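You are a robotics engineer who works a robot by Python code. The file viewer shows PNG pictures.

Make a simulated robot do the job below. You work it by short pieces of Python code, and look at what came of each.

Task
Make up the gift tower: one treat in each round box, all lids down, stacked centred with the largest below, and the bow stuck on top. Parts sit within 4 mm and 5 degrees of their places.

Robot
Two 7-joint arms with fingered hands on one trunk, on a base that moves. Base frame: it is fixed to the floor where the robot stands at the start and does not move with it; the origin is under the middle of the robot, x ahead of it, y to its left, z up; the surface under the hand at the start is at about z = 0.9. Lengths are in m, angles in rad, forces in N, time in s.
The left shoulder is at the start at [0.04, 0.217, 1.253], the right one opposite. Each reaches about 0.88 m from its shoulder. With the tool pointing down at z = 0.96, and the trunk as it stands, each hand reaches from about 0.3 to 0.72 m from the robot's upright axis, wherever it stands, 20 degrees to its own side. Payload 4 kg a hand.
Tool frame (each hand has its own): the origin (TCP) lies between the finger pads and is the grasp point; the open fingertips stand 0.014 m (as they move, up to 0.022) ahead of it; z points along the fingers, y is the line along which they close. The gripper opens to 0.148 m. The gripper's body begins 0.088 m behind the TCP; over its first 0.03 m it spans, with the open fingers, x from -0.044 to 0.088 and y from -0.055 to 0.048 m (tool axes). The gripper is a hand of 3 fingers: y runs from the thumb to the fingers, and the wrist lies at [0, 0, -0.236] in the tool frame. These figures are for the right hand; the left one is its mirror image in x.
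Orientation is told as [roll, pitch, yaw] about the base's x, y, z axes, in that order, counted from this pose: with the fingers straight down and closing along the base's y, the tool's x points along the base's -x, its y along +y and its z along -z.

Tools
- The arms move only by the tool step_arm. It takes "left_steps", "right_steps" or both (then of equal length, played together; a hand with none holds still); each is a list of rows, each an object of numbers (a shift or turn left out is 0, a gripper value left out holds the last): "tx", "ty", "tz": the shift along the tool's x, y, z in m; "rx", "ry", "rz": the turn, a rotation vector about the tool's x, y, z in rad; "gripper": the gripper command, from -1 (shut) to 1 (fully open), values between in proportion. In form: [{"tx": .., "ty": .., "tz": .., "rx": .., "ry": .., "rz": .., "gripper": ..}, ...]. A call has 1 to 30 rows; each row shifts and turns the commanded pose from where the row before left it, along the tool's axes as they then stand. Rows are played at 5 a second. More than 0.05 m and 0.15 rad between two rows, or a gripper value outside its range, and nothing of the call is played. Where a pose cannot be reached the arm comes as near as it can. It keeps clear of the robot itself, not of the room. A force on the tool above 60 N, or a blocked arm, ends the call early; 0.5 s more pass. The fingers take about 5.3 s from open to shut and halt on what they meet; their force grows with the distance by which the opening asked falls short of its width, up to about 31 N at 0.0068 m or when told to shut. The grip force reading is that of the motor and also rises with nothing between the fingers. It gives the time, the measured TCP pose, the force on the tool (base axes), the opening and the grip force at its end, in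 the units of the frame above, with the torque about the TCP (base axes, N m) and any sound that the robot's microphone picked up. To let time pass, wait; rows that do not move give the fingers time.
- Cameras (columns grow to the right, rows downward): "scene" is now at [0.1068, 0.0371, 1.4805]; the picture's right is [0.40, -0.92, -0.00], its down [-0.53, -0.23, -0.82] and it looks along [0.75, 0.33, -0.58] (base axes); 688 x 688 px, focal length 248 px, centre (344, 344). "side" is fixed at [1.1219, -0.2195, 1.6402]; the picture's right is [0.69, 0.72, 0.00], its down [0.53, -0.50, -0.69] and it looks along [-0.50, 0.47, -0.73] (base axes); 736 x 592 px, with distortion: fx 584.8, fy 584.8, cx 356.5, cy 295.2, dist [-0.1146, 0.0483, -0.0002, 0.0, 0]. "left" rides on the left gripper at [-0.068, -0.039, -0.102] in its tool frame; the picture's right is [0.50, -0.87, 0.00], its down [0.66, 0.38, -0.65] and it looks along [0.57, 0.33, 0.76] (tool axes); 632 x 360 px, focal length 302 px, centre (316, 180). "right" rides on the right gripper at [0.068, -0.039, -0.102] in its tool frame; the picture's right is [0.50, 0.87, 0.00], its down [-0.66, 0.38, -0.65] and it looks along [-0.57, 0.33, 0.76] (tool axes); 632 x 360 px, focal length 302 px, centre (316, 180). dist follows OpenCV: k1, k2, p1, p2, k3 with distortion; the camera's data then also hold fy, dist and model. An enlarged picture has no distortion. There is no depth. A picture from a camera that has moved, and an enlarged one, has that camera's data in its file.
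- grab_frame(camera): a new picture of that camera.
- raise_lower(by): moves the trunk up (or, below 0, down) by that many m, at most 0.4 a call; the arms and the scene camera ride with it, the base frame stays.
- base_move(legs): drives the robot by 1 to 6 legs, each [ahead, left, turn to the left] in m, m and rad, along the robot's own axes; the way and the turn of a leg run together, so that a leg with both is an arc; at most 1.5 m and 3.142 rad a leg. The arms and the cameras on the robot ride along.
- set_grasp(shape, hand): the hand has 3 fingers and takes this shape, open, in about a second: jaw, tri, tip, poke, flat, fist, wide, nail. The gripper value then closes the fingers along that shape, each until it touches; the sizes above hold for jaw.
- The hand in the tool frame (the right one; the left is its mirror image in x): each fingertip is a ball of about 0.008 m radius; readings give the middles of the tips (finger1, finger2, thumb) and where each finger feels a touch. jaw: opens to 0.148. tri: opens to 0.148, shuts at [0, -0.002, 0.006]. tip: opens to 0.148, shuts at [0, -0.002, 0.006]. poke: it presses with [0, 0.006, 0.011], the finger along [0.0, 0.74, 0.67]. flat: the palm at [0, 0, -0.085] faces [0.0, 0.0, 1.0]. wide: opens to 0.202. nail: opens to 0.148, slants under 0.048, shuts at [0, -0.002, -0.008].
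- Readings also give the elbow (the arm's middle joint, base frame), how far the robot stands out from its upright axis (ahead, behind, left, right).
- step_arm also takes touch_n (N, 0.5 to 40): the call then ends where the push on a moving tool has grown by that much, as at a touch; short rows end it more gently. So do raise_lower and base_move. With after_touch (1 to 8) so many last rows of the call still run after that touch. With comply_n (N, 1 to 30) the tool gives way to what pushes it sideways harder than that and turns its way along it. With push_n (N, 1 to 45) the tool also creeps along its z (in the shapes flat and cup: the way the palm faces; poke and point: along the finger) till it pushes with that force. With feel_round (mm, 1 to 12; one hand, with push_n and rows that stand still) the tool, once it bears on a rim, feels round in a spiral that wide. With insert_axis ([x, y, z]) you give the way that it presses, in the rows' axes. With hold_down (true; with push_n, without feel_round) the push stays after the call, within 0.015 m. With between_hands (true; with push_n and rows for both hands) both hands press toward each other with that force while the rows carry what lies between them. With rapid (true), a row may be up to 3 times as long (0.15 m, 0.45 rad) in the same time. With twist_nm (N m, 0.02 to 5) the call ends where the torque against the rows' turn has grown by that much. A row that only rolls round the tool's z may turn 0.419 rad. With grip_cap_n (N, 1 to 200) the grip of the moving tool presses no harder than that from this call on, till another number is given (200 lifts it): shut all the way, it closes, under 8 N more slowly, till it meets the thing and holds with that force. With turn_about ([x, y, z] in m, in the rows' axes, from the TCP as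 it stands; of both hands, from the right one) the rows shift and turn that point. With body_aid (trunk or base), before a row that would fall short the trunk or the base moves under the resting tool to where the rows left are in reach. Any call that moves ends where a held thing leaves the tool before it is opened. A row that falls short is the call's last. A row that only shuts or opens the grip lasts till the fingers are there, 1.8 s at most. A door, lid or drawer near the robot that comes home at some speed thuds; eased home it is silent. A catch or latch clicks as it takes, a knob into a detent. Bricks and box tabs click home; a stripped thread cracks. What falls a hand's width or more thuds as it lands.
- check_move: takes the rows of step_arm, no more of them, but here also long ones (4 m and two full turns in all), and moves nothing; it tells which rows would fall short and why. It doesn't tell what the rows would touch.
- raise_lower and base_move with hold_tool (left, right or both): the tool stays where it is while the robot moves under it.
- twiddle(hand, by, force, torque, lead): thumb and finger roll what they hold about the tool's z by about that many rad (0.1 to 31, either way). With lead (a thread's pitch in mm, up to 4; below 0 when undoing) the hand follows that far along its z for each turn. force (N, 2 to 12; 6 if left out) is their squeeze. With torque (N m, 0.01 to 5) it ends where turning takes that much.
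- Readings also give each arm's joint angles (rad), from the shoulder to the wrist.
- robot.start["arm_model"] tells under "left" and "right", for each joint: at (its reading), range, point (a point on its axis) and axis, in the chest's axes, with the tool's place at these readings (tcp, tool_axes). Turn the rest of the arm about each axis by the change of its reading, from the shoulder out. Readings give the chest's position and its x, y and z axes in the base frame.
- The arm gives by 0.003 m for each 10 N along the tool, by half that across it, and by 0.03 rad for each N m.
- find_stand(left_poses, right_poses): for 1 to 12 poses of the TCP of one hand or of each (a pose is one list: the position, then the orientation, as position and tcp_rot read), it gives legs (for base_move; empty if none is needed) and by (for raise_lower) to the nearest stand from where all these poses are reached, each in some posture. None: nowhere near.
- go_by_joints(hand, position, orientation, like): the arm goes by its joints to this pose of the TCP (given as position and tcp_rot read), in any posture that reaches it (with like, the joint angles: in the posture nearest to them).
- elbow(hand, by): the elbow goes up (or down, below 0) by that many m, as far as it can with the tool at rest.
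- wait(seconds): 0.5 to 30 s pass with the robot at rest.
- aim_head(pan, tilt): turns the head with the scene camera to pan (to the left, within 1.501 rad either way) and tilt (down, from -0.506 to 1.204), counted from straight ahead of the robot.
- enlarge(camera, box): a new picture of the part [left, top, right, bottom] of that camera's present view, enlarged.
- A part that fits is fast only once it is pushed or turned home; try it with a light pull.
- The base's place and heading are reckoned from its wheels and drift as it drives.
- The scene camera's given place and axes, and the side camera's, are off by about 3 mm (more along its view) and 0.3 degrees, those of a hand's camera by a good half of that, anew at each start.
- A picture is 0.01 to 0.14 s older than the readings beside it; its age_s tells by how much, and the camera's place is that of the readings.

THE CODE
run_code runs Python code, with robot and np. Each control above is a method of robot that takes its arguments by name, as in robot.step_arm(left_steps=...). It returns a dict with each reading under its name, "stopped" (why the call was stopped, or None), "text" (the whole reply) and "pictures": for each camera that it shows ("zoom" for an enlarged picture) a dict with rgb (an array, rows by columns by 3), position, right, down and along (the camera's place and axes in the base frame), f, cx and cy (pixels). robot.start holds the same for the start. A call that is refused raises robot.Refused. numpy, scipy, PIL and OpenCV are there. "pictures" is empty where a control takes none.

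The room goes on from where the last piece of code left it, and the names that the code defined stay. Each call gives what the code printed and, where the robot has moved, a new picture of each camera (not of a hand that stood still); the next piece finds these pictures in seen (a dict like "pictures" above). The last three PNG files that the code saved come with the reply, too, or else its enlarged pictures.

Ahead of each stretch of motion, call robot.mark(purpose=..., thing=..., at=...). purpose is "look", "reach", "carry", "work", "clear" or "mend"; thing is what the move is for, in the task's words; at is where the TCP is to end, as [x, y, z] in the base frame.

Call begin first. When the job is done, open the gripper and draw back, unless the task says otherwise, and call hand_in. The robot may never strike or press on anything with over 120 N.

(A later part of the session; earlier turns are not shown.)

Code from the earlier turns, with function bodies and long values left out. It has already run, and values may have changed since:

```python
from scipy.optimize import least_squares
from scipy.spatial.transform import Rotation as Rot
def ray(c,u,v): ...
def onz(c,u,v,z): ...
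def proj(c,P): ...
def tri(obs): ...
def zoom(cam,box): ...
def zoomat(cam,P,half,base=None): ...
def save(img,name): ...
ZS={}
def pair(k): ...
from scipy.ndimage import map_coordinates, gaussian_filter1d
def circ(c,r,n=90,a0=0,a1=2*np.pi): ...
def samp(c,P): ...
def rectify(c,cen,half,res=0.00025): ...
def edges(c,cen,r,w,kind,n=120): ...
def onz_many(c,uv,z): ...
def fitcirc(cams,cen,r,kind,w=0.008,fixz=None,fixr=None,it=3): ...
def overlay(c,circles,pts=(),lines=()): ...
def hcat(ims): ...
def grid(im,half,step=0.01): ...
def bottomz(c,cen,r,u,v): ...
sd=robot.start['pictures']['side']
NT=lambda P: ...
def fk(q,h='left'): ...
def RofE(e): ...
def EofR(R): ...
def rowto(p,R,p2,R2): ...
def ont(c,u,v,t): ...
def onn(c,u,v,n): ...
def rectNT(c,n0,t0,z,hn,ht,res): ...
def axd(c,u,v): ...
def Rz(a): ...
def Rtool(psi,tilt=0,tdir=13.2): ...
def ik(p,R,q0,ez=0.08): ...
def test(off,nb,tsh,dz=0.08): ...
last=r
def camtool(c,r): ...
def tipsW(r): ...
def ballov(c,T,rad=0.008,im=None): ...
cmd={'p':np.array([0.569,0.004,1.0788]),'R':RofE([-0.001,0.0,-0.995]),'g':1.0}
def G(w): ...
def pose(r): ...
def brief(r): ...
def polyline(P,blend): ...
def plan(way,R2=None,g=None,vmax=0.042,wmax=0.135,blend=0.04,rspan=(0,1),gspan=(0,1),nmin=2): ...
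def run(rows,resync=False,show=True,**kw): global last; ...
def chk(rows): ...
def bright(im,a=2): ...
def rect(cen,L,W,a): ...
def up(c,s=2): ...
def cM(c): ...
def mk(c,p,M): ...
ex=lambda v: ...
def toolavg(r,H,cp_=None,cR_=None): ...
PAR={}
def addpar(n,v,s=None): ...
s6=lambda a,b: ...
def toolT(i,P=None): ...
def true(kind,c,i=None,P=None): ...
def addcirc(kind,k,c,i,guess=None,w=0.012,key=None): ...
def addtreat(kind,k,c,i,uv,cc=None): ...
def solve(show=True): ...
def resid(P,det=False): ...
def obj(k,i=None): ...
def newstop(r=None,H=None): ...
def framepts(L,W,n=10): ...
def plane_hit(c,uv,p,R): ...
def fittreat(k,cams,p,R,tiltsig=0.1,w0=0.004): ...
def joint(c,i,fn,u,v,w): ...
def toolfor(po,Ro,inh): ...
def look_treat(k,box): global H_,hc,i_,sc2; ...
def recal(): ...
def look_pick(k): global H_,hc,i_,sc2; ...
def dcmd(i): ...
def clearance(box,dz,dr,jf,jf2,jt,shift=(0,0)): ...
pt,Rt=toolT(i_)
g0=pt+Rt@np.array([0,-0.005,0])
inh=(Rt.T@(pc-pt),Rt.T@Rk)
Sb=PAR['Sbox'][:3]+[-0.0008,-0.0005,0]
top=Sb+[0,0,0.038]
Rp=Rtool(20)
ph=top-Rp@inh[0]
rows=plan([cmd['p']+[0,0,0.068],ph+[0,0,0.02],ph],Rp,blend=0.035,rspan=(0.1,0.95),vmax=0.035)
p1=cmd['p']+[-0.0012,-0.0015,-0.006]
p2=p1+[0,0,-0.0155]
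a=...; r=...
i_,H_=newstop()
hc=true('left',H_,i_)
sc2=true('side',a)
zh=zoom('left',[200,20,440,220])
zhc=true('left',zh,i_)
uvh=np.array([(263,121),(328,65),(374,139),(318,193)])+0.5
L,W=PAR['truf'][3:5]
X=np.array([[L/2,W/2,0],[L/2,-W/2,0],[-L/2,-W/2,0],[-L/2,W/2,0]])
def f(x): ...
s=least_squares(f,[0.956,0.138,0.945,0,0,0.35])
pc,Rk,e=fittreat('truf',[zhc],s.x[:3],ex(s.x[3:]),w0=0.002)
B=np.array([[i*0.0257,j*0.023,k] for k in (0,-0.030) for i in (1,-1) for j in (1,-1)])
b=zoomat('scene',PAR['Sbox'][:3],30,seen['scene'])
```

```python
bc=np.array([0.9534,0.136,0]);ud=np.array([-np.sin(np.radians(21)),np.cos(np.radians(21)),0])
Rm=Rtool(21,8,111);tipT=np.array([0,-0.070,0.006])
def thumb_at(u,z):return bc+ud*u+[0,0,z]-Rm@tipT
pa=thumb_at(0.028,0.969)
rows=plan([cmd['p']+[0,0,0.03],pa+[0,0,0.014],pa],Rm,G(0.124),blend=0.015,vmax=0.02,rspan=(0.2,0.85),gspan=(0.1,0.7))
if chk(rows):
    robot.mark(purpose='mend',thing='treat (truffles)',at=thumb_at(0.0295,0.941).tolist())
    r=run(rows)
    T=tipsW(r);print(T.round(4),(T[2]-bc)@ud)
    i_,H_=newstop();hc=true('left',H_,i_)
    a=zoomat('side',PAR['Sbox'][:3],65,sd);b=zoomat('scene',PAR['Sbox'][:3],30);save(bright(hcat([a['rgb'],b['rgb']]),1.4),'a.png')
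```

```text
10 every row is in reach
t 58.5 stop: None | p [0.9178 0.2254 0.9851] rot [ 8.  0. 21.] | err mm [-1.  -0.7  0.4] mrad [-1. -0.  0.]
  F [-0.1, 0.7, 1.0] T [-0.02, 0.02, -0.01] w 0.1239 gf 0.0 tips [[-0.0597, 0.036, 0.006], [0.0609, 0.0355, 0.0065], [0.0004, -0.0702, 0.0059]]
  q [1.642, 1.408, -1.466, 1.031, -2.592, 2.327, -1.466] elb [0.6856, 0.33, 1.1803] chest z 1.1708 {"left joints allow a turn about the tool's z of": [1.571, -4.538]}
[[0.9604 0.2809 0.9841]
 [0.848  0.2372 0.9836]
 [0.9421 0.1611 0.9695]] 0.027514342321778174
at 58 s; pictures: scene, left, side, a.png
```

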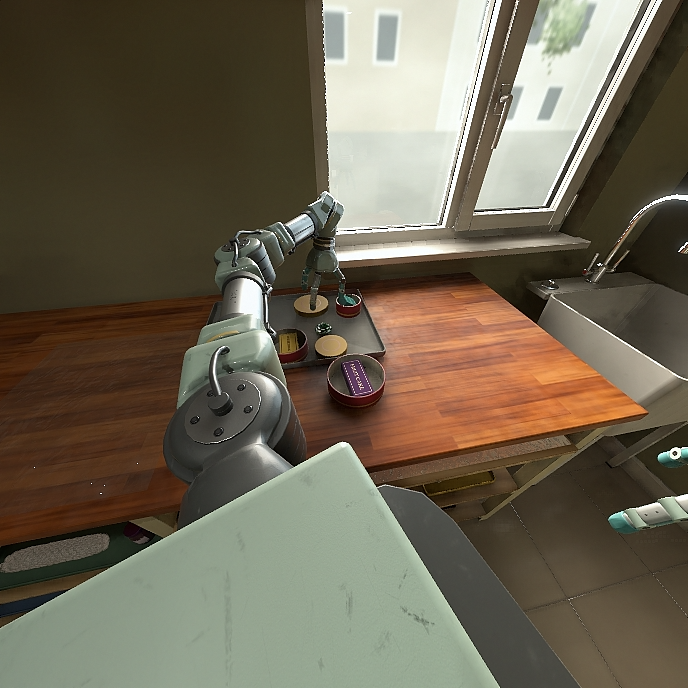

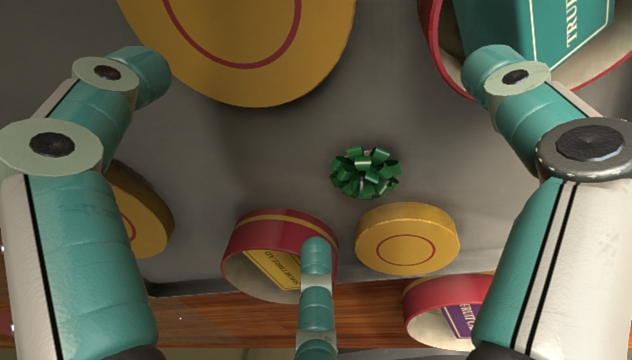

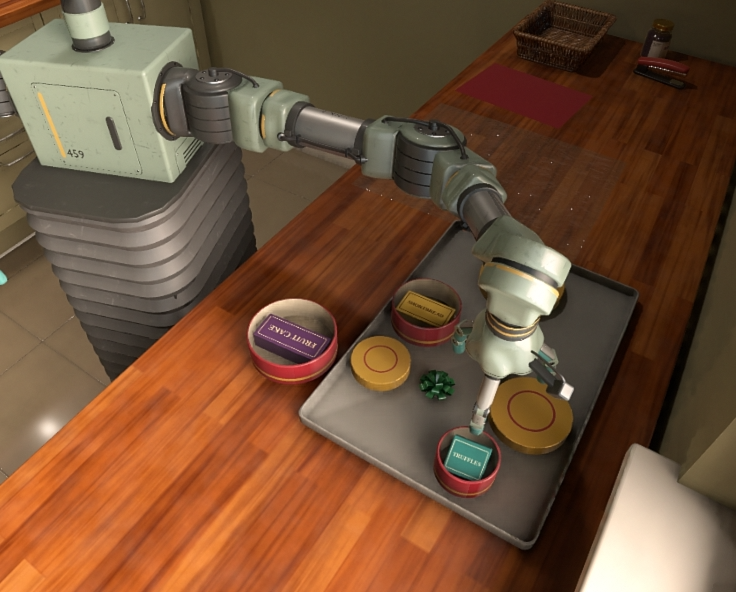

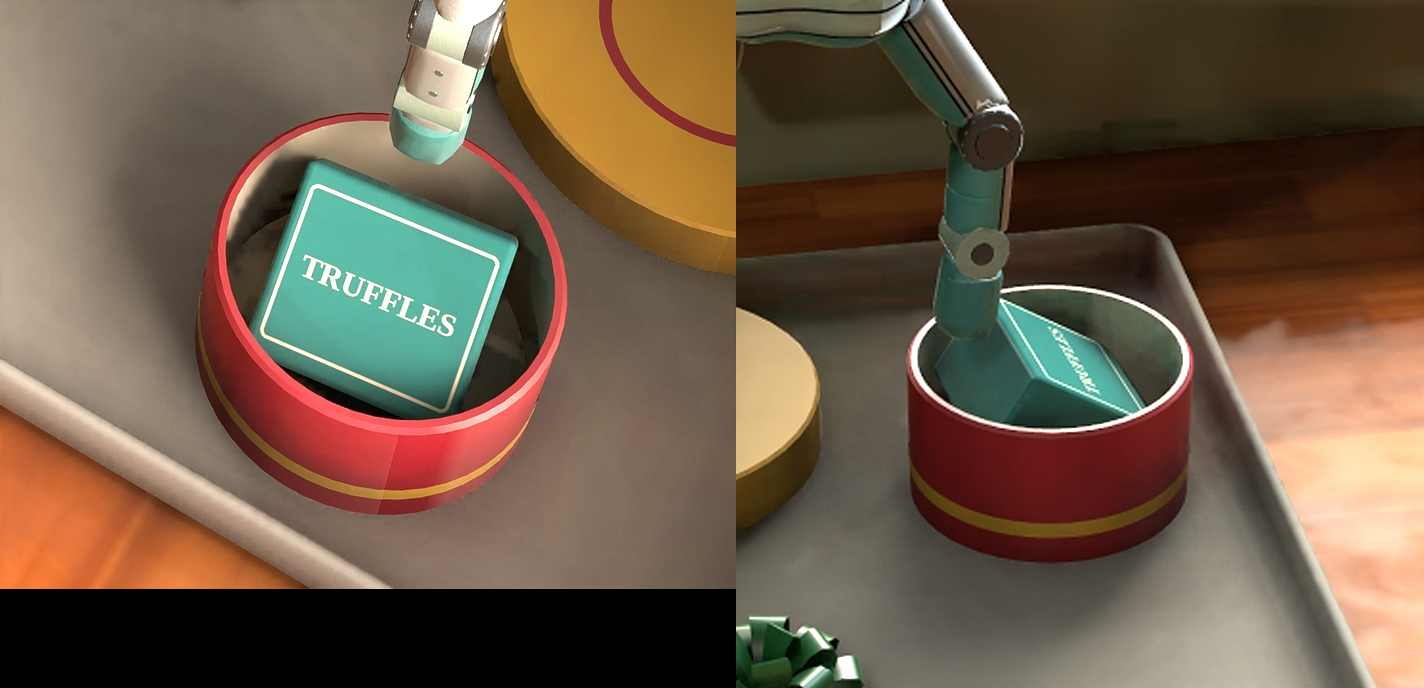

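```python
HB=(i_,H_)
r=run(plan([cmd['p']+ud*0.0013+[0.0008,0,-0.028]],vmax=0.005),touch_n=6)
T=tipsW(r);print(T.round(4),(T[2]-bc)@ud)
a=zoomat('side',PAR['Sbox'][:3],65,sd);b=zoomat('scene',PAR['Sbox'][:3],30);save(bright(hcat([a['rgb'],b['rgb']]),1.4),'a.png')
```

```text
t 60.6 stop: None | p [0.9193 0.2278 0.9584] rot [ 8.  0. 21.] | err mm [0.1 0.5 1.7] mrad [-1. -0.  0.]
  F [-0.1, 0.1, -0.6] T [-0.01, 0.0, -0.03] w 0.1241 gf 0.0 tips [[-0.0597, 0.036, 0.006], [0.0609, 0.0355, 0.0065], [0.0004, -0.0702, 0.0059]]
  q [1.539, 1.415, -1.44, 1.035, -2.484, 2.204, -1.381] elb [0.6824, 0.3332, 1.174] chest z 1.1708 {"left joints allow a turn about the tool's z of": [1.571, -4.538]}
[[0.9619 0.2833 0.9574]
 [0.8495 0.2396 0.9569]
 [0.9436 0.1635 0.9428]] 0.0292173834210535
at 61 s; pictures: scene, left, side, a.png
```

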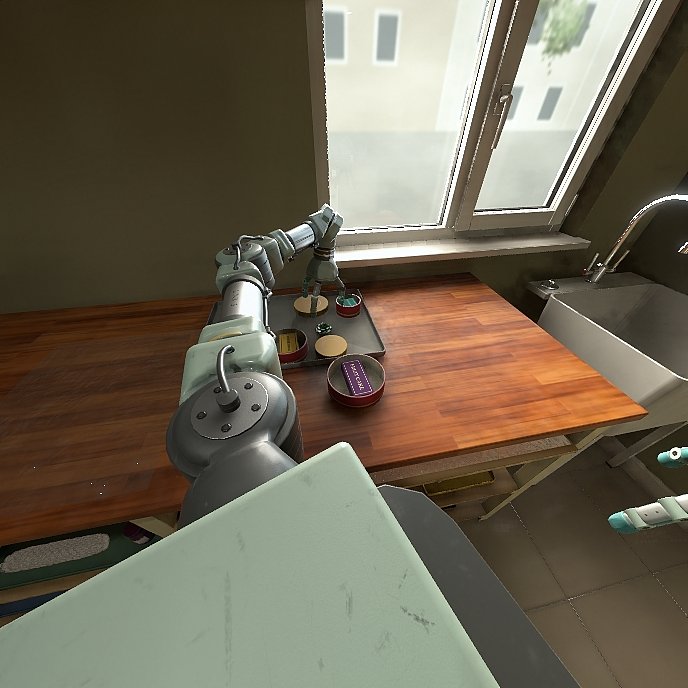

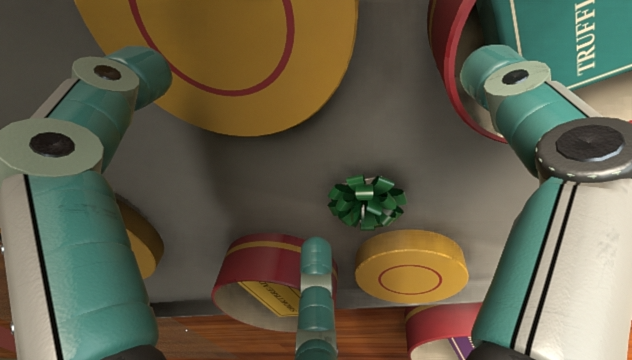

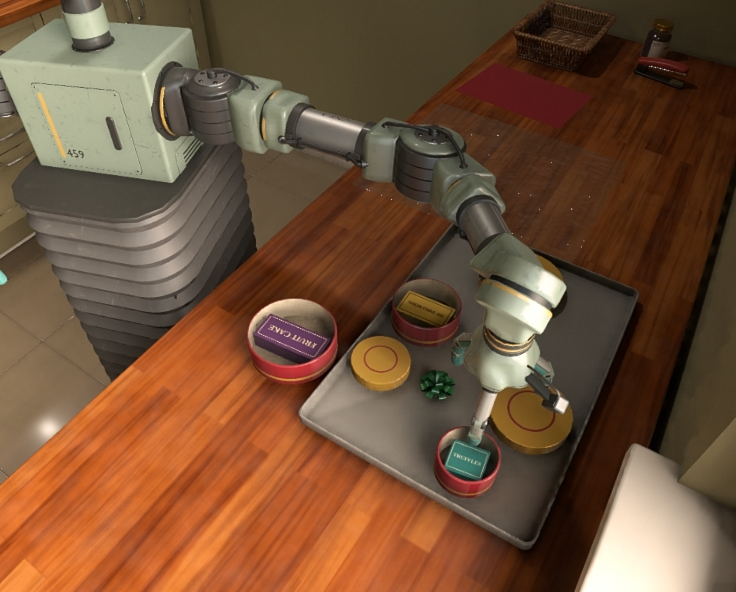

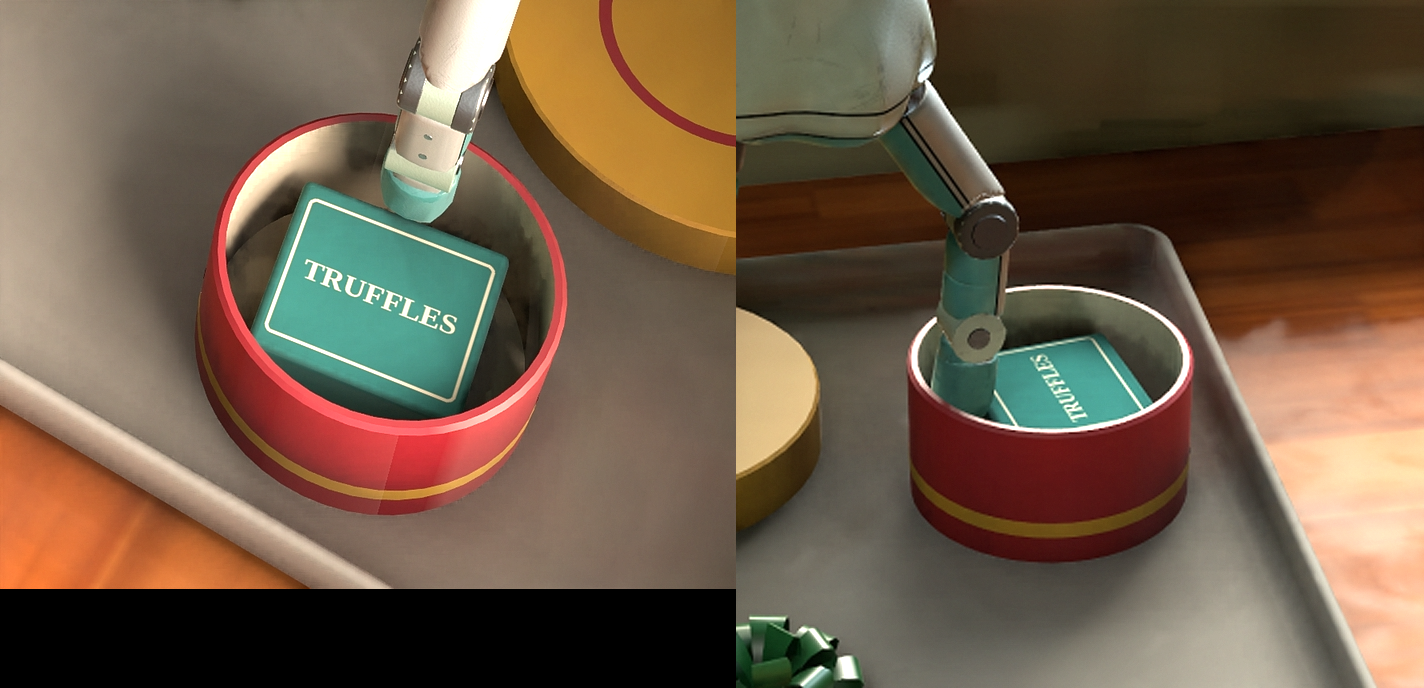

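```python
sc2=true('side',a);cc=true('scene',b,1)
Q=np.array([onz(sc2,u,v,0.938) for u,v in ((313,197),(496,266),(459,404),(266,331))])
pc,Rk,e=fittreat('truf',[sc2,cc],Q.mean(0),Rz(np.radians(21)),w0=0.002);eu=Rot.from_matrix(Rk).as_euler('xyz',degrees=True);print(pc.round(4),eu.round(1),e)
if abs(eu[0])<4 and abs(eu[1])<4:
    Rl=Rtool(20);Ll=PAR['Llid'][:3]+[-0.0002,-0.001,0];ph=Ll+[0,0,0.04]
    rows=plan([cmd['p']+[0,0,0.07],ph+[0,0,0.035],ph],Rl,1.0,blend=0.033,vmax=0.04,rspan=(0.15,0.85),gspan=(0.15,0.7))
    if chk(rows):
        robot.mark(purpose='reach',thing='large lid',at=(Ll-[0,0,0.004]).tolist())
        r=run(rows);last=robot.set_grasp(shape='wide',hand='left');cmd['g']=1.0;brief(last)
        i_,H_=newstop();hc=true('left',H_,i_)
        print(fitcirc([hc],PAR['Llid'][:3],0.0412,'ring',w=0.005,fixz=0.9243),fitcirc([hc],PAR['Llid'][:3],0.0412,'ring',w=0.005,fixr=PAR['Llid'][3]),PAR['Llid'],toolT(i_)[0])
```

```text
[0.957  0.1344 0.9381] [-0.  -0.7 22.2] 0.18760614437557735
13 every row is in reach
t 63.8 stop: None | p [0.8013 0.4787 0.966 ] rot [ 0.1  0.1 19.9] | err mm [-1.1 -0.8  1.7] mrad [ 1.  1. -2.]
  F [0.8, 0.0, 0.2] T [0.0, 0.02, -0.01] w 0.1474 gf 0.0 tips [[-0.0704, 0.0411, 0.0055], [0.0703, 0.0416, 0.0058], [-0.0003, -0.0818, 0.0058]]
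  q [1.656, 2.11, -1.475, 1.401, -2.386, 2.142, -1.686] elb [0.5237, 0.5298, 1.1639] chest z 1.1724 {"left joints allow a turn about the tool's z of": [1.396, -4.887]}
t 64.7 stop: None | p [0.8014 0.4788 0.966 ] rot [ 0.1  0.1 20. ] | err mm [-1.  -0.7  1.7] mrad [ 1.  1. -0.]
  F [0.9, -0.5, 0.2] T [-0.01, 0.0, -0.02] w 0.199 gf 0.0 tips [[-0.0943, 0.0532, -0.0112], [0.0945, 0.0555, -0.0125], [0.0002, -0.1078, -0.0136]]
  q [1.656, 2.11, -1.475, 1.4, -2.386, 2.142, -1.688] elb [0.5259, 0.5288, 1.1622] chest z 1.1724 {}
(array([0.80179047, 0.47983821, 0.9243    , 0.0415712 ]), np.float64(1.4671766069947884e-05), [120]) (array([0.80241912, 0.47971582, 0.92550966, 0.04122529]), np.float64(1.4577669190392328e-05), [120]) [0.80263936 0.48048931 0.92425478 0.04122529] [0.80140534 0.47855036 0.96627362]
at 65 s; pictures: scene, left, side
```

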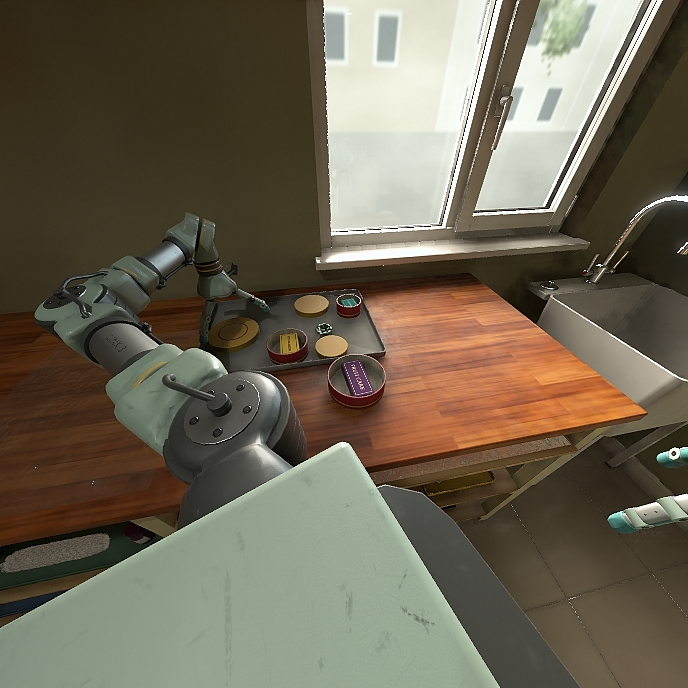

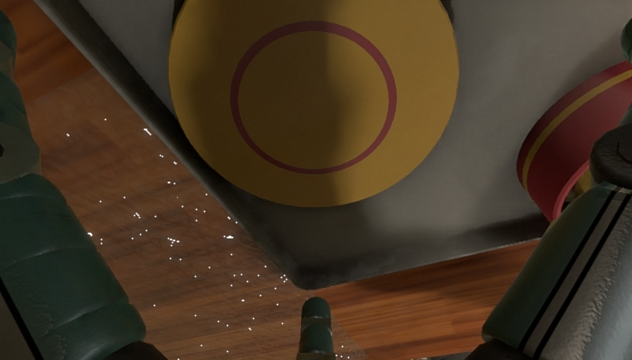

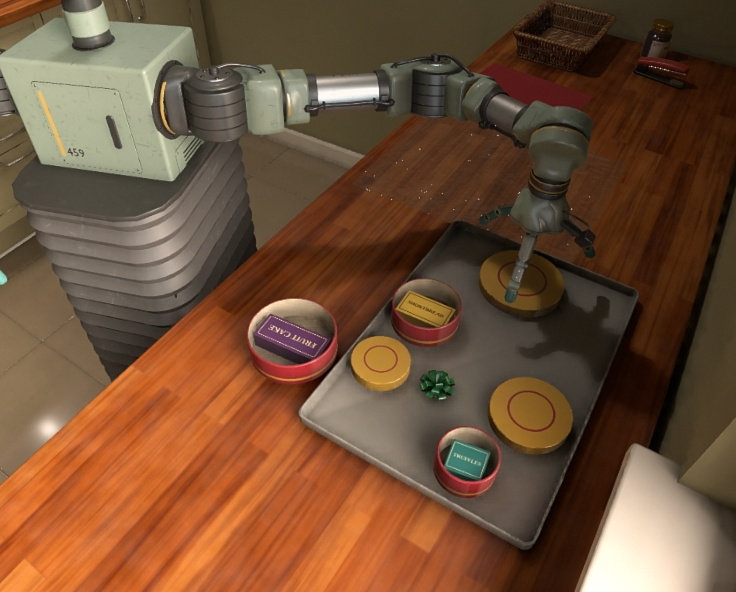

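```python
def GW(w):return float(np.clip(-1+2*w/0.202,-1,1))
d=dcmd(i_);Ll=np.array([0.8022,0.4798,0.9248])
r=run(plan([Ll+d+[0,0,0.0]],g=GW(0.163),vmax=0.012,gspan=(0,0.5)),touch_n=4)
print(tipsW(r).round(4))
a=zoomat('side',PAR['Llid'][:3]+[0,0,0.01],70,sd);save(bright(a['rgb'],1.8),'a.png')
```

```text
t 66.9 stop: None | p [0.8032 0.4792 0.9248] rot [ 0.1  0.1 20. ] | err mm [-0.  -1.5  2. ] mrad [ 1.  1. -0.]
  F [-0.6, -0.5, -0.5] T [0.02, 0.01, -0.01] w 0.161 gf 0.1 tips [[-0.0768, 0.0441, 0.0008], [0.0768, 0.0438, 0.0025], [0.0004, -0.09, 0.0017]]
  q [1.775, 2.119, -1.618, 1.393, -2.396, 2.063, -1.655] elb [0.5292, 0.526, 1.1357] chest z 1.1704 {"left joints allow a turn about the tool's z of": [1.571, -4.887]}
[[0.8603 0.5469 0.924 ]
 [0.716  0.4941 0.9224]
 [0.8336 0.3945 0.923 ]]
at 67 s; pictures: scene, left, side, a.png
```

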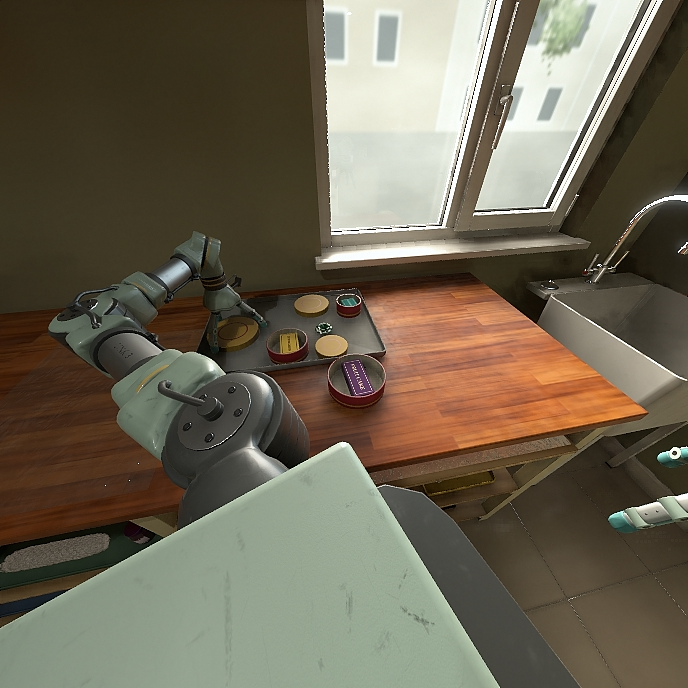

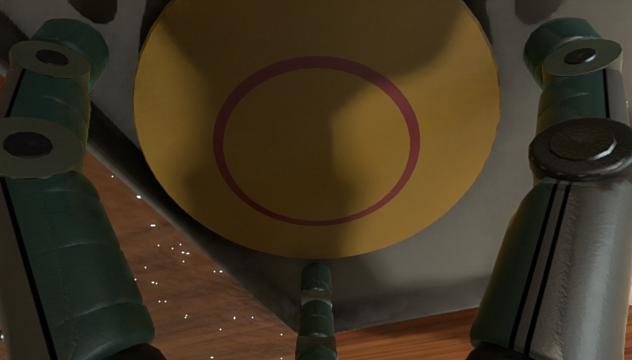

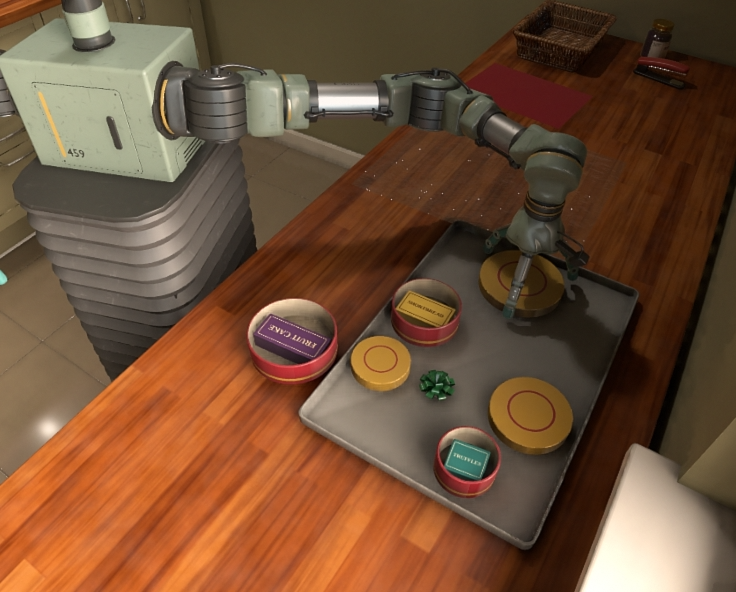

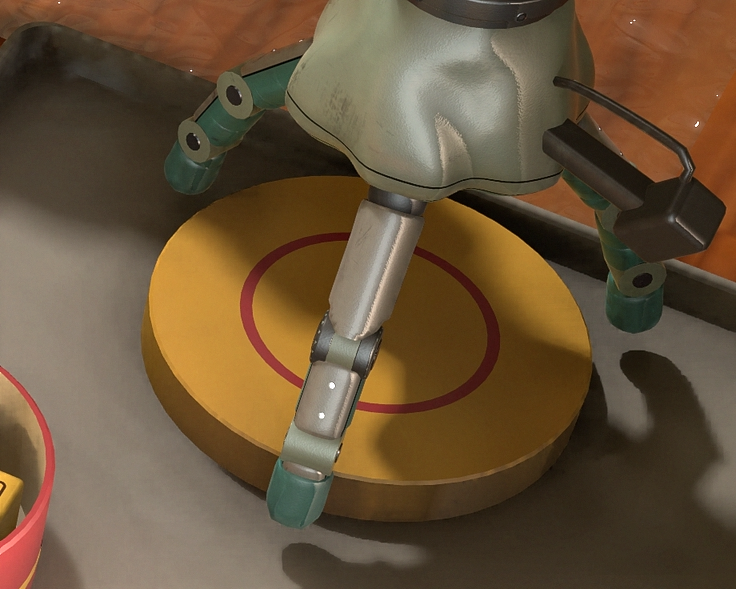

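```python
def ringpts(c,p,R,r,w,n=120):
    out=[];sc_=[];rs=np.arange(r-w-0.004,r+w+0.004,0.0001)
    for a_ in np.linspace(0,2*np.pi,n,endpoint=False):
        X=p+rs[:,None]*(R@[np.cos(a_),np.sin(a_),0]);s=samp(c,X)
        if np.isnan(s).any():continue
        q=gaussian_filter1d((s[:,1]-s[:,2])/(s[:,0]+5),2)
        if min(s[0,0]/(s[0,1]+1),s[-1,0]/(s[-1,1]+1))<1.1 or min(q[0],q[-1])<0.2:continue
        thr=(min(q[0],q[-1])+q.min())/2;m=np.where(q<thr)[0]
        if len(m)<8 or m[-1]-m[0]+1!=len(m) or min(q[0],q[-1])-q.min()<0.06:continue
        out.append(proj(c,X[m].mean(0))[0]);sc_.append(len(m))
    if not out:return np.zeros((0,2))
    return np.array(out)[np.abs(np.array(sc_)-np.median(sc_))<7]
def fitlid(k,cams,p,R=None,tiltsig=0.1,w=0.005):
    R=np.eye(3) if R is None else R;Ri=R.copy();r=PAR[k][3]
    for ww in (w,0.001,0.0005):
        E=[ringpts(c,p,R,r,ww) for c in cams]
        def f(x):
            R2=ex([x[3],x[4],0])@R
            return np.concatenate([(np.linalg.norm(plane_hit(c,e,p+x[:3],R2)[:,:2],axis=1)-r)/0.0002 for c,e in zip(cams,E)]+[(R2[:,2]-Ri[:,2])[:2]/tiltsig])
        so=least_squares(f,np.zeros(5),loss='cauchy',f_scale=2,x_scale=[.001]*3+[.02]*2);p=p+so.x[:3];R=ex([*so.x[3:],0])@R
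    return p,R,round(np.median(np.abs(so.fun))*0.2,3),[len(e) for e in E]
i_,H_=newstop();hc=true('left',H_,i_);pl,Rl_,e,n=fitlid('Llid',[hc],Ll);print(pl.round(4),Rl_[:,2].round(4),e,n,toolT(i_)[0].round(4))
dd=pl-toolT(i_)[0]+[0,0,-0.002];print(dd)
assert np.abs(dd).max()<0.005
r=run(plan([cmd['p']+dd],nmin=1)+[{'gripper':-1}],grip_cap_n=15)
i_,H_=newstop();hc=true('left',H_,i_);pl,Rl_,e,n=fitlid('Llid',[hc],pl);pt,Rt=toolT(i_);inh=(Rt.T@(pl-pt),Rt.T@Rl_)
print(pl.round(4),Rl_[:,2].round(4),e,n,inh[0].round(4))
```

```text
[0.8027 0.4792 0.925 ] [-0.0009 -0.0008  1.    ] 0.043 [120] [0.8032 0.4793 0.9249]
[-0.00049613 -0.00011222 -0.00193792]
t 68.6 stop: None | p [0.8019 0.4802 0.9241] rot [ 0.1 -0.1 20. ] | err mm [-0.8 -0.4  3.3] mrad [ 1. -1. -0.]
  F [-0.4, 1.0, 0.8] T [-0.02, -0.07, 0.02] w 0.1449 gf 15.1 tips [[-0.0683, 0.0393, 0.0072], [0.0673, 0.0397, 0.0075], [0.0005, -0.0805, 0.0063]]
  q [1.78, 2.121, -1.623, 1.393, -2.395, 2.058, -1.651] elb [0.5259, 0.5245, 1.1346] chest z 1.1704 {'left_touch': [[-0.0639, 0.0364, 0.0022], [0.0637, 0.0364, 0.0032], [0.0002, -0.075, 0.0013]], "left joints allow a turn about the tool's z of": [1.571, -4.887]}
[0.8028 0.4784 0.9254] [-0.0001 -0.0018  1.    ] 0.046 [120] [-0.     -0.0014 -0.002 ]
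at 69 s; pictures: scene, left, side
```

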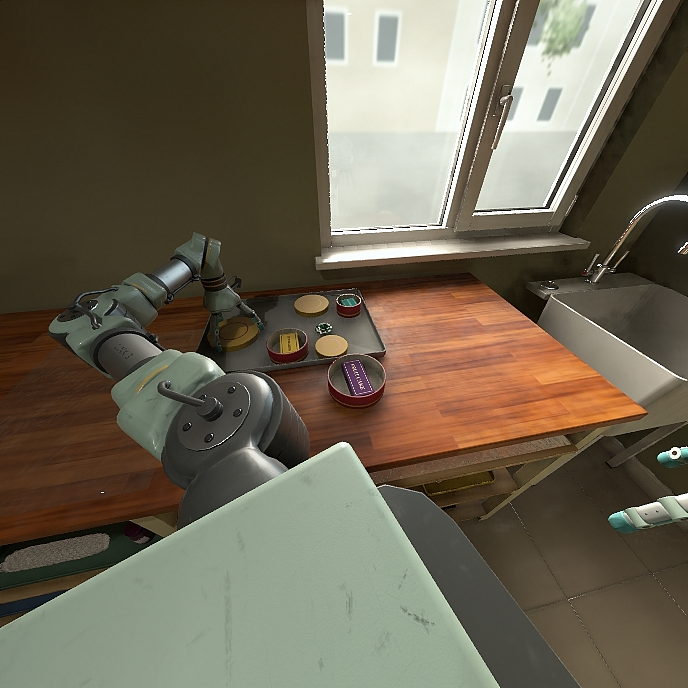

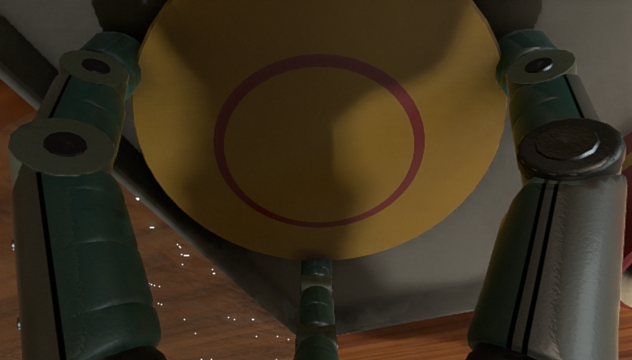

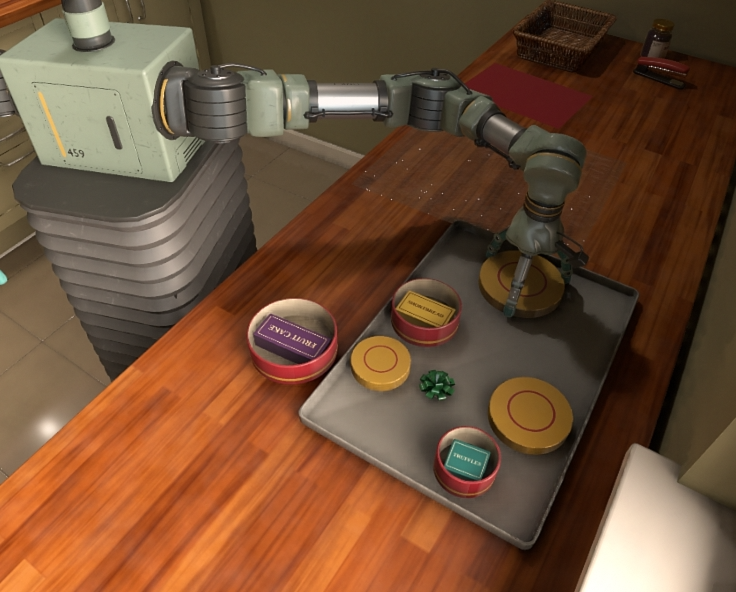

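```python
recal()
Rp=Rtool(33);top=PAR['Lbox'][:3]+[-0.001,0,0.0265];ph=top-Rp@inh[0]+[0.0005,0,-0.001]
rows=plan([cmd['p']+[0,0,0.09],ph+[0,0,0.04],ph],Rp,blend=0.04,rspan=(0.1,0.9),vmax=0.038)
def stripepts(c,cen,r,w=0.004,span=70):
    v=c['position']-cen;a0=np.arctan2(v[1],v[0]);zs=np.arange(-w-0.003,w+0.003,0.0001);out=[];wd=[]
    for a_ in a0+np.radians(np.linspace(-span,span,70)):
        X=cen+r*np.array([np.cos(a_),np.sin(a_),0])+zs[:,None]*[0,0,1];s=samp(c,X)
        if np.isnan(s).any():continue
        q=gaussian_filter1d((s[:,1]-s[:,2])/(s[:,0]+5),2);b_=max(q[0],q[-1])
        if q.max()-b_<0.08 or b_>0.12:continue
        m=np.where(q>(q.max()+b_)/2)[0]
        if m[-1]-m[0]+1!=len(m):continue
        out.append(proj(c,X[m].mean(0))[0]);wd.append(len(m))
    if not out:return np.zeros((0,2))
    return np.array(out)[np.abs(np.array(wd)-np.median(wd))<8]
def fitstripe(c,cen,r,freer=False):
    p=np.array([cen[0],cen[1],r]);z=cen[2]
    for w in (0.003,0.001,0.001):
        E=stripepts(c,np.array([p[0],p[1],z]),p[2],w);Q=onz_many(c,E,z)[:,:2]
        so=least_squares(lambda x:np.r_[np.linalg.norm(Q-x[:2],axis=1)-(x[2] if freer else r),0 if freer else x[2]-r],p,loss='cauchy',f_scale=0.0003,x_scale=0.001);p=so.x
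    return p,round(np.median(np.abs(so.fun))*1000,3),len(E)
c=true('side',ZS['Lbox'])
for dz in (0.034,0.035,0.036):print(dz,fitstripe(c,PAR['Lbox'][:3]-[0,0,dz],0.0697,True),PAR['Lbox'])
c=true('side',ZS['Mbox']);print(fitstripe(c,PAR['Mbox'][:3]-[0,0,.035],0.0558,True),PAR['Mbox'])
c=true('side',ZS['Sbox']);print(fitstripe(c,PAR['Sbox'][:3]-[0,0,.035],0.0418,True),PAR['Sbox'])
ZLref=zoomat('scene',PAR['Lbox'][:3],48,seen['scene'])
if chk(rows):
    robot.mark(purpose='carry',thing='large lid',at=(ph-[0,0,0.024]).tolist())
    r=run(rows)
    i_,H_=newstop();hc=true('left',H_,i_);pt,Rt=toolT(i_)
    pl,Rl_,e,n=fitlid('Llid',[hc],pt+Rt@inh[0]);print('hand',pl.round(4),Rl_[:,2].round(4),e,n,(Rt.T@(pl-pt)).round(4))
    a=zoomat('side',PAR['Lbox'][:3],75,sd);b=zoomat('scene',PAR['Lbox'][:3],48)
    save(hcat([a['rgb'],bright(b['rgb'],1.5)]),'a.png')
```

```text
recal [-0.2 -0.2  0.6  0.5  0.7  0.5]
0.034 (array([0.63059581, 0.10583746, 0.07031921]), np.float64(0.035), 54) [0.63143406 0.10516437 0.94545448 0.06692081]
0.035 (array([0.62992677, 0.10628233, 0.07041374]), np.float64(0.037), 54) [0.63143406 0.10516437 0.94545448 0.06692081]
0.036 (array([0.62924797, 0.10673922, 0.07051933]), np.float64(0.034), 54) [0.63143406 0.10516437 0.94545448 0.06692081]
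(array([0.73845095, 0.29850183, 0.0563583 ]), np.float64(0.036), 65) [0.739688   0.2967588  0.94909368 0.05299019]
(array([0.95905946, 0.13117394, 0.04235268]), np.float64(0.021), 55) [0.95953435 0.12998685 0.94920472 0.03896354]
17 every row is in reach
t 72.7 stop: None | p [0.6295 0.1061 0.9689] rot [ 0.5  0.  33.1] | err mm [-0.6 -0.3 -0. ] mrad [7. 4. 1.]
  F [-1.0, 0.1, -0.6] T [-0.03, 0.01, 0.03] w 0.1446 gf 14.5 tips [[-0.0683, 0.0393, 0.0072], [0.068, 0.0385, 0.0074], [0.0005, -0.0805, 0.0063]]
  q [1.698, 1.564, -1.562, 2.363, -2.161, 2.053, 0.119] elb [0.6622, 0.3805, 1.1783] chest z 1.1721 {'left_touch': [[-0.0636, 0.0346, 0.0027], [0.0627, 0.0348, 0.0031], [-0.0007, -0.0747, 0.001]], "left joints allow a turn about the tool's z of": [2.967, -2.793]}
hand [0.6307 0.1048 0.9703] [ 0.0091 -0.0082  0.9999] 0.002 [120] [ 0.0001 -0.0017 -0.0018]
at 73 s; pictures: scene, left, side, a.png
```

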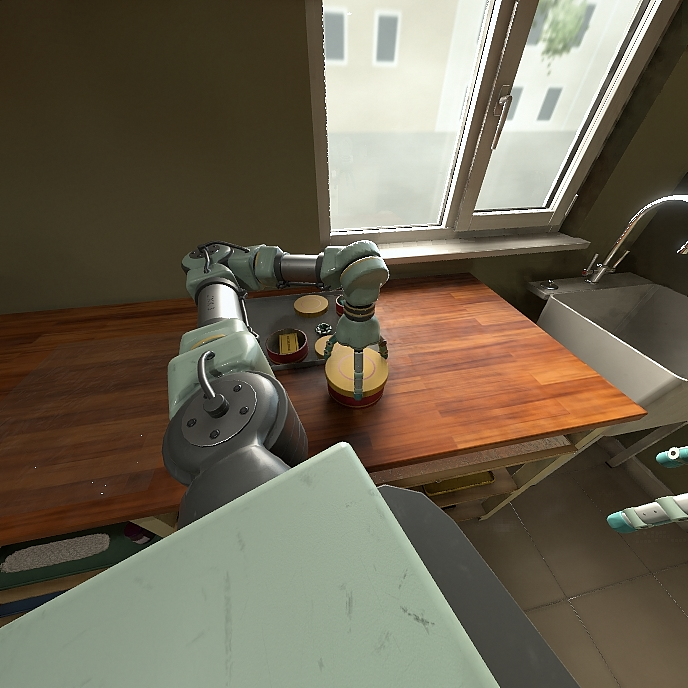

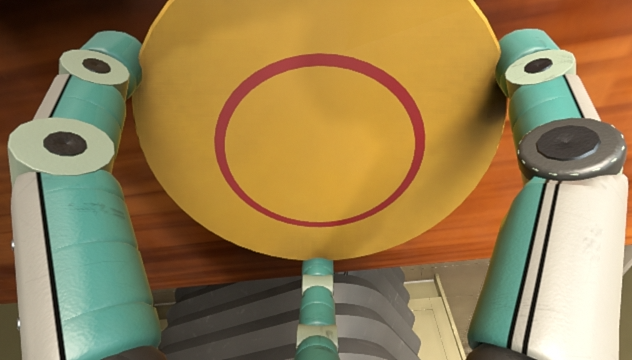

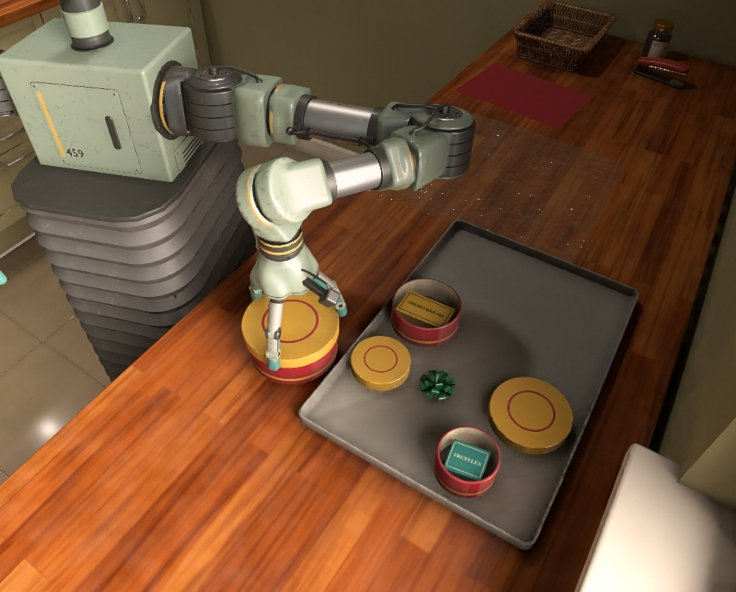

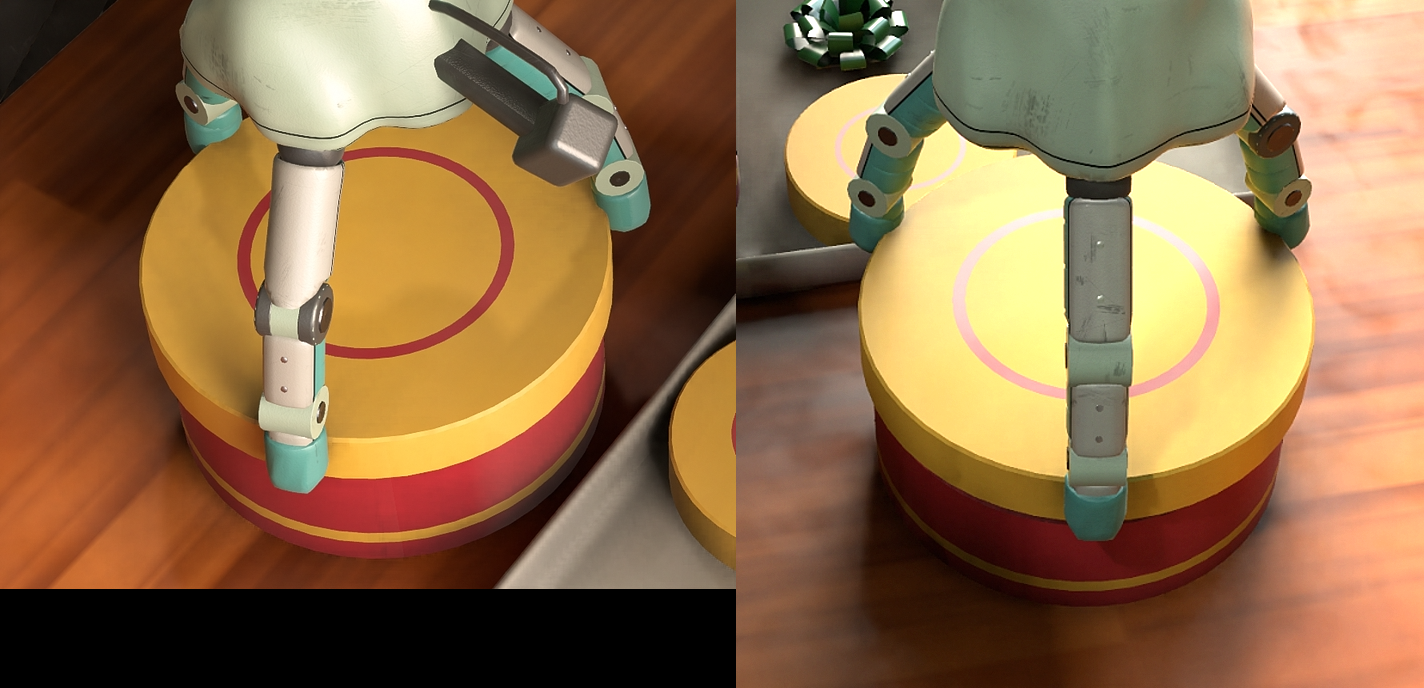

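```python
SR={'Lbox':0.0702,'Mbox':0.0562,'Sbox':0.0422};SDZ=0.0328
def shifted(c,d):return {**c,'position':c['position']+np.array(d)}
def align(lid,box,boxp,pl,a,b):
    s_=true('side',a);c_=true('scene',b)
    q1=fitstripe(s_,boxp-[0,0,SDZ],SR[box]);q2=fitstripe(c_,boxp-[0,0,SDZ],SR[box]);print('stripe side',q1,'scene',q2)
    c_=shifted(c_,[*(q1[0][:2]-q2[0][:2]),0])
    p,R,e,n=fitlid(lid,[s_,c_],pl);print('lid stereo',p.round(4),R[:,2].round(4),e,n,'offset mm',((p[:2]-q1[0][:2])*1000).round(2))
    for c in (s_,c_):
        E=ringpts(c,p,R,PAR[lid][3],0.001);Q=onz_many(c,E,p[2])[:,:2]
        if len(E)>10:print('   single',least_squares(lambda x:np.linalg.norm(Q-x[:2],axis=1)-x[2],[*p[:2],PAR[lid][3]],loss='cauchy',f_scale=0.0003,x_scale=.001).x.round(4))
    return p,R,q1[0][:2],s_,c_
p_,R_,bxy,s_,c_=align('Llid','Lbox',PAR['Lbox'][:3],pl,a,b)
cr=true('scene',ZLref);print('ref',fitstripe(cr,PAR['Lbox'][:3]-[0,0,SDZ],SR['Lbox']),fitcirc([cr],PAR['Lbox'][:3],0.069,'rim',w=0.005,fixz=PAR['Lbox'][2]))
ov=lambda c:overlay(c,[(p_-[0,0,.001],0.0735,(0,255,0)),(p_-[0,0,.0195],0.0735,(0,255,255)),([*bxy,PAR['Lbox'][2]-SDZ],SR['Lbox'],(0,0,255))])
save(hcat([ov(s_),ov(c_)]),'a.png')
```

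```text
stripe side (array([0.63144728, 0.10538909, 0.0702    ]), np.float64(0.032), 57) scene (array([0.63160841, 0.10525283, 0.0702    ]), np.float64(0.04), 45)
lid stereo [0.6319 0.1045 0.9698] [ 0.0085 -0.0084  0.9999] 0.047 [86, 98] offset mm [ 0.42 -0.91]
   single [0.6319 0.1045 0.0414]
   single [0.6319 0.1045 0.0411]
ref (array([0.6315228 , 0.10520096, 0.0702    ]), np.float64(0.031), 49) (array([0.63139476, 0.105259  , 0.94545448, 0.06888015]), np.float64(9.940274251933612e-05), [107])
at 73 s; pictures: a.png
```

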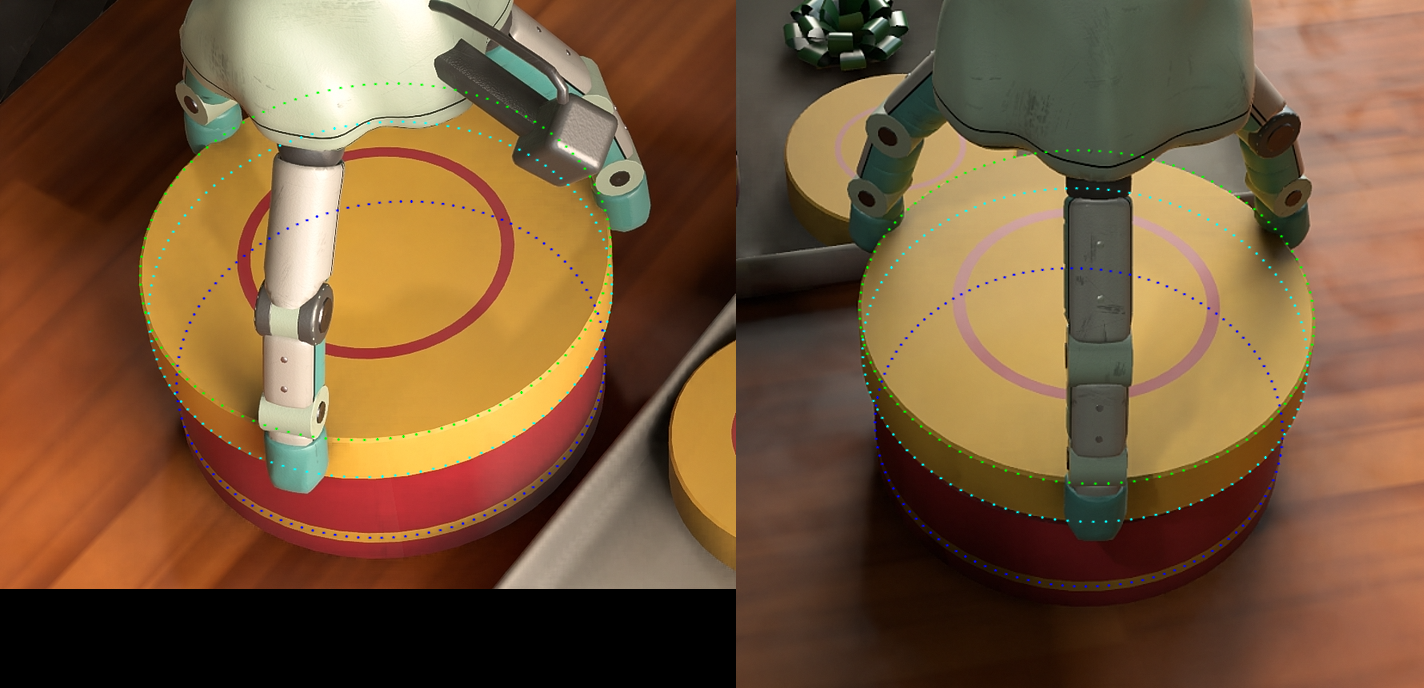

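```python
def level(R_):n=R_[:,2];return ex([n[1],-n[0],0])@cmd['R']
p1=cmd['p']+[*(bxy-p_[:2]),-0.002];p2=p1+[0,0,-0.023]
rows=plan([p1,p2],level(R_),vmax=0.003,blend=0.001,rspan=(0,0.09))
r=run(rows,touch_n=5)
i_,H_=newstop();hc=true('left',H_,i_);pt,Rt=toolT(i_)
pl,Rl_,e,n=fitlid('Llid',[hc],pt+Rt@inh[0]);print('hand',pl.round(4),Rl_[:,2].round(4),e,n,(Rt.T@(pl-pt)).round(4))
a=zoomat('side',PAR['Lbox'][:3],75,sd);b=zoomat('scene',PAR['Lbox'][:3],48)
p_,R_,bxy,s_,c_=align('Llid','Lbox',PAR['Lbox'][:3],pl,a,b)
save(hcat([a['rgb'],bright(b['rgb'],1.3)]),'a.png')
```

```text
t 75.8 stop: stopped in row 12 (left hand): the force on the tool changed by as much as was asked; the commanded pose now lies on the row's line, as far along as the tool got | p [0.6299 0.1061 0.9486] rot [-0.5 -0.2 33.2] | err mm [ 0.2 -1.2  4.7] mrad [3. 1. 3.]
  F [0.4, -0.2, 0.4] T [0.06, 0.04, -0.01] w 0.1447 gf 15.1 tips [[-0.0677, 0.0376, 0.0071], [0.068, 0.0385, 0.0074], [-0.0009, -0.081, 0.0055]]
  q [1.644, 1.578, -1.592, 2.384, -2.183, 1.951, 0.173] elb [0.6593, 0.3864, 1.1747] chest z 1.1721 {'left_touch': [[-0.0641, 0.0352, 0.0032], [0.0626, 0.0352, 0.002], [-0.0001, -0.0745, 0.0025]], "left joints allow a turn about the tool's z of": [3.142, -2.793], 'stopped in row 12 (left hand)': "the force on the tool changed by as much as was asked; the commanded pose now lies on the row's line, as far along as the tool got"}
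hand [0.6312 0.1042 0.9493] [-0.0008  0.001   1.    ] 0.006 [120] [-0.     -0.0019 -0.0019]
stripe side (array([0.63147515, 0.10532857, 0.0702    ]), np.float64(0.035), 49) scene (array([0.63152448, 0.10515683, 0.0702    ]), np.float64(0.039), 43)
lid stereo [0.6319 0.1051 0.9485] [-0.0017  0.0009  1.    ] 0.049 [86, 97] offset mm [ 0.47 -0.22]
   single [0.6319 0.105  0.0412]
   single [0.632  0.1051 0.0413]
at 76 s; pictures: scene, left, side, a.png
```

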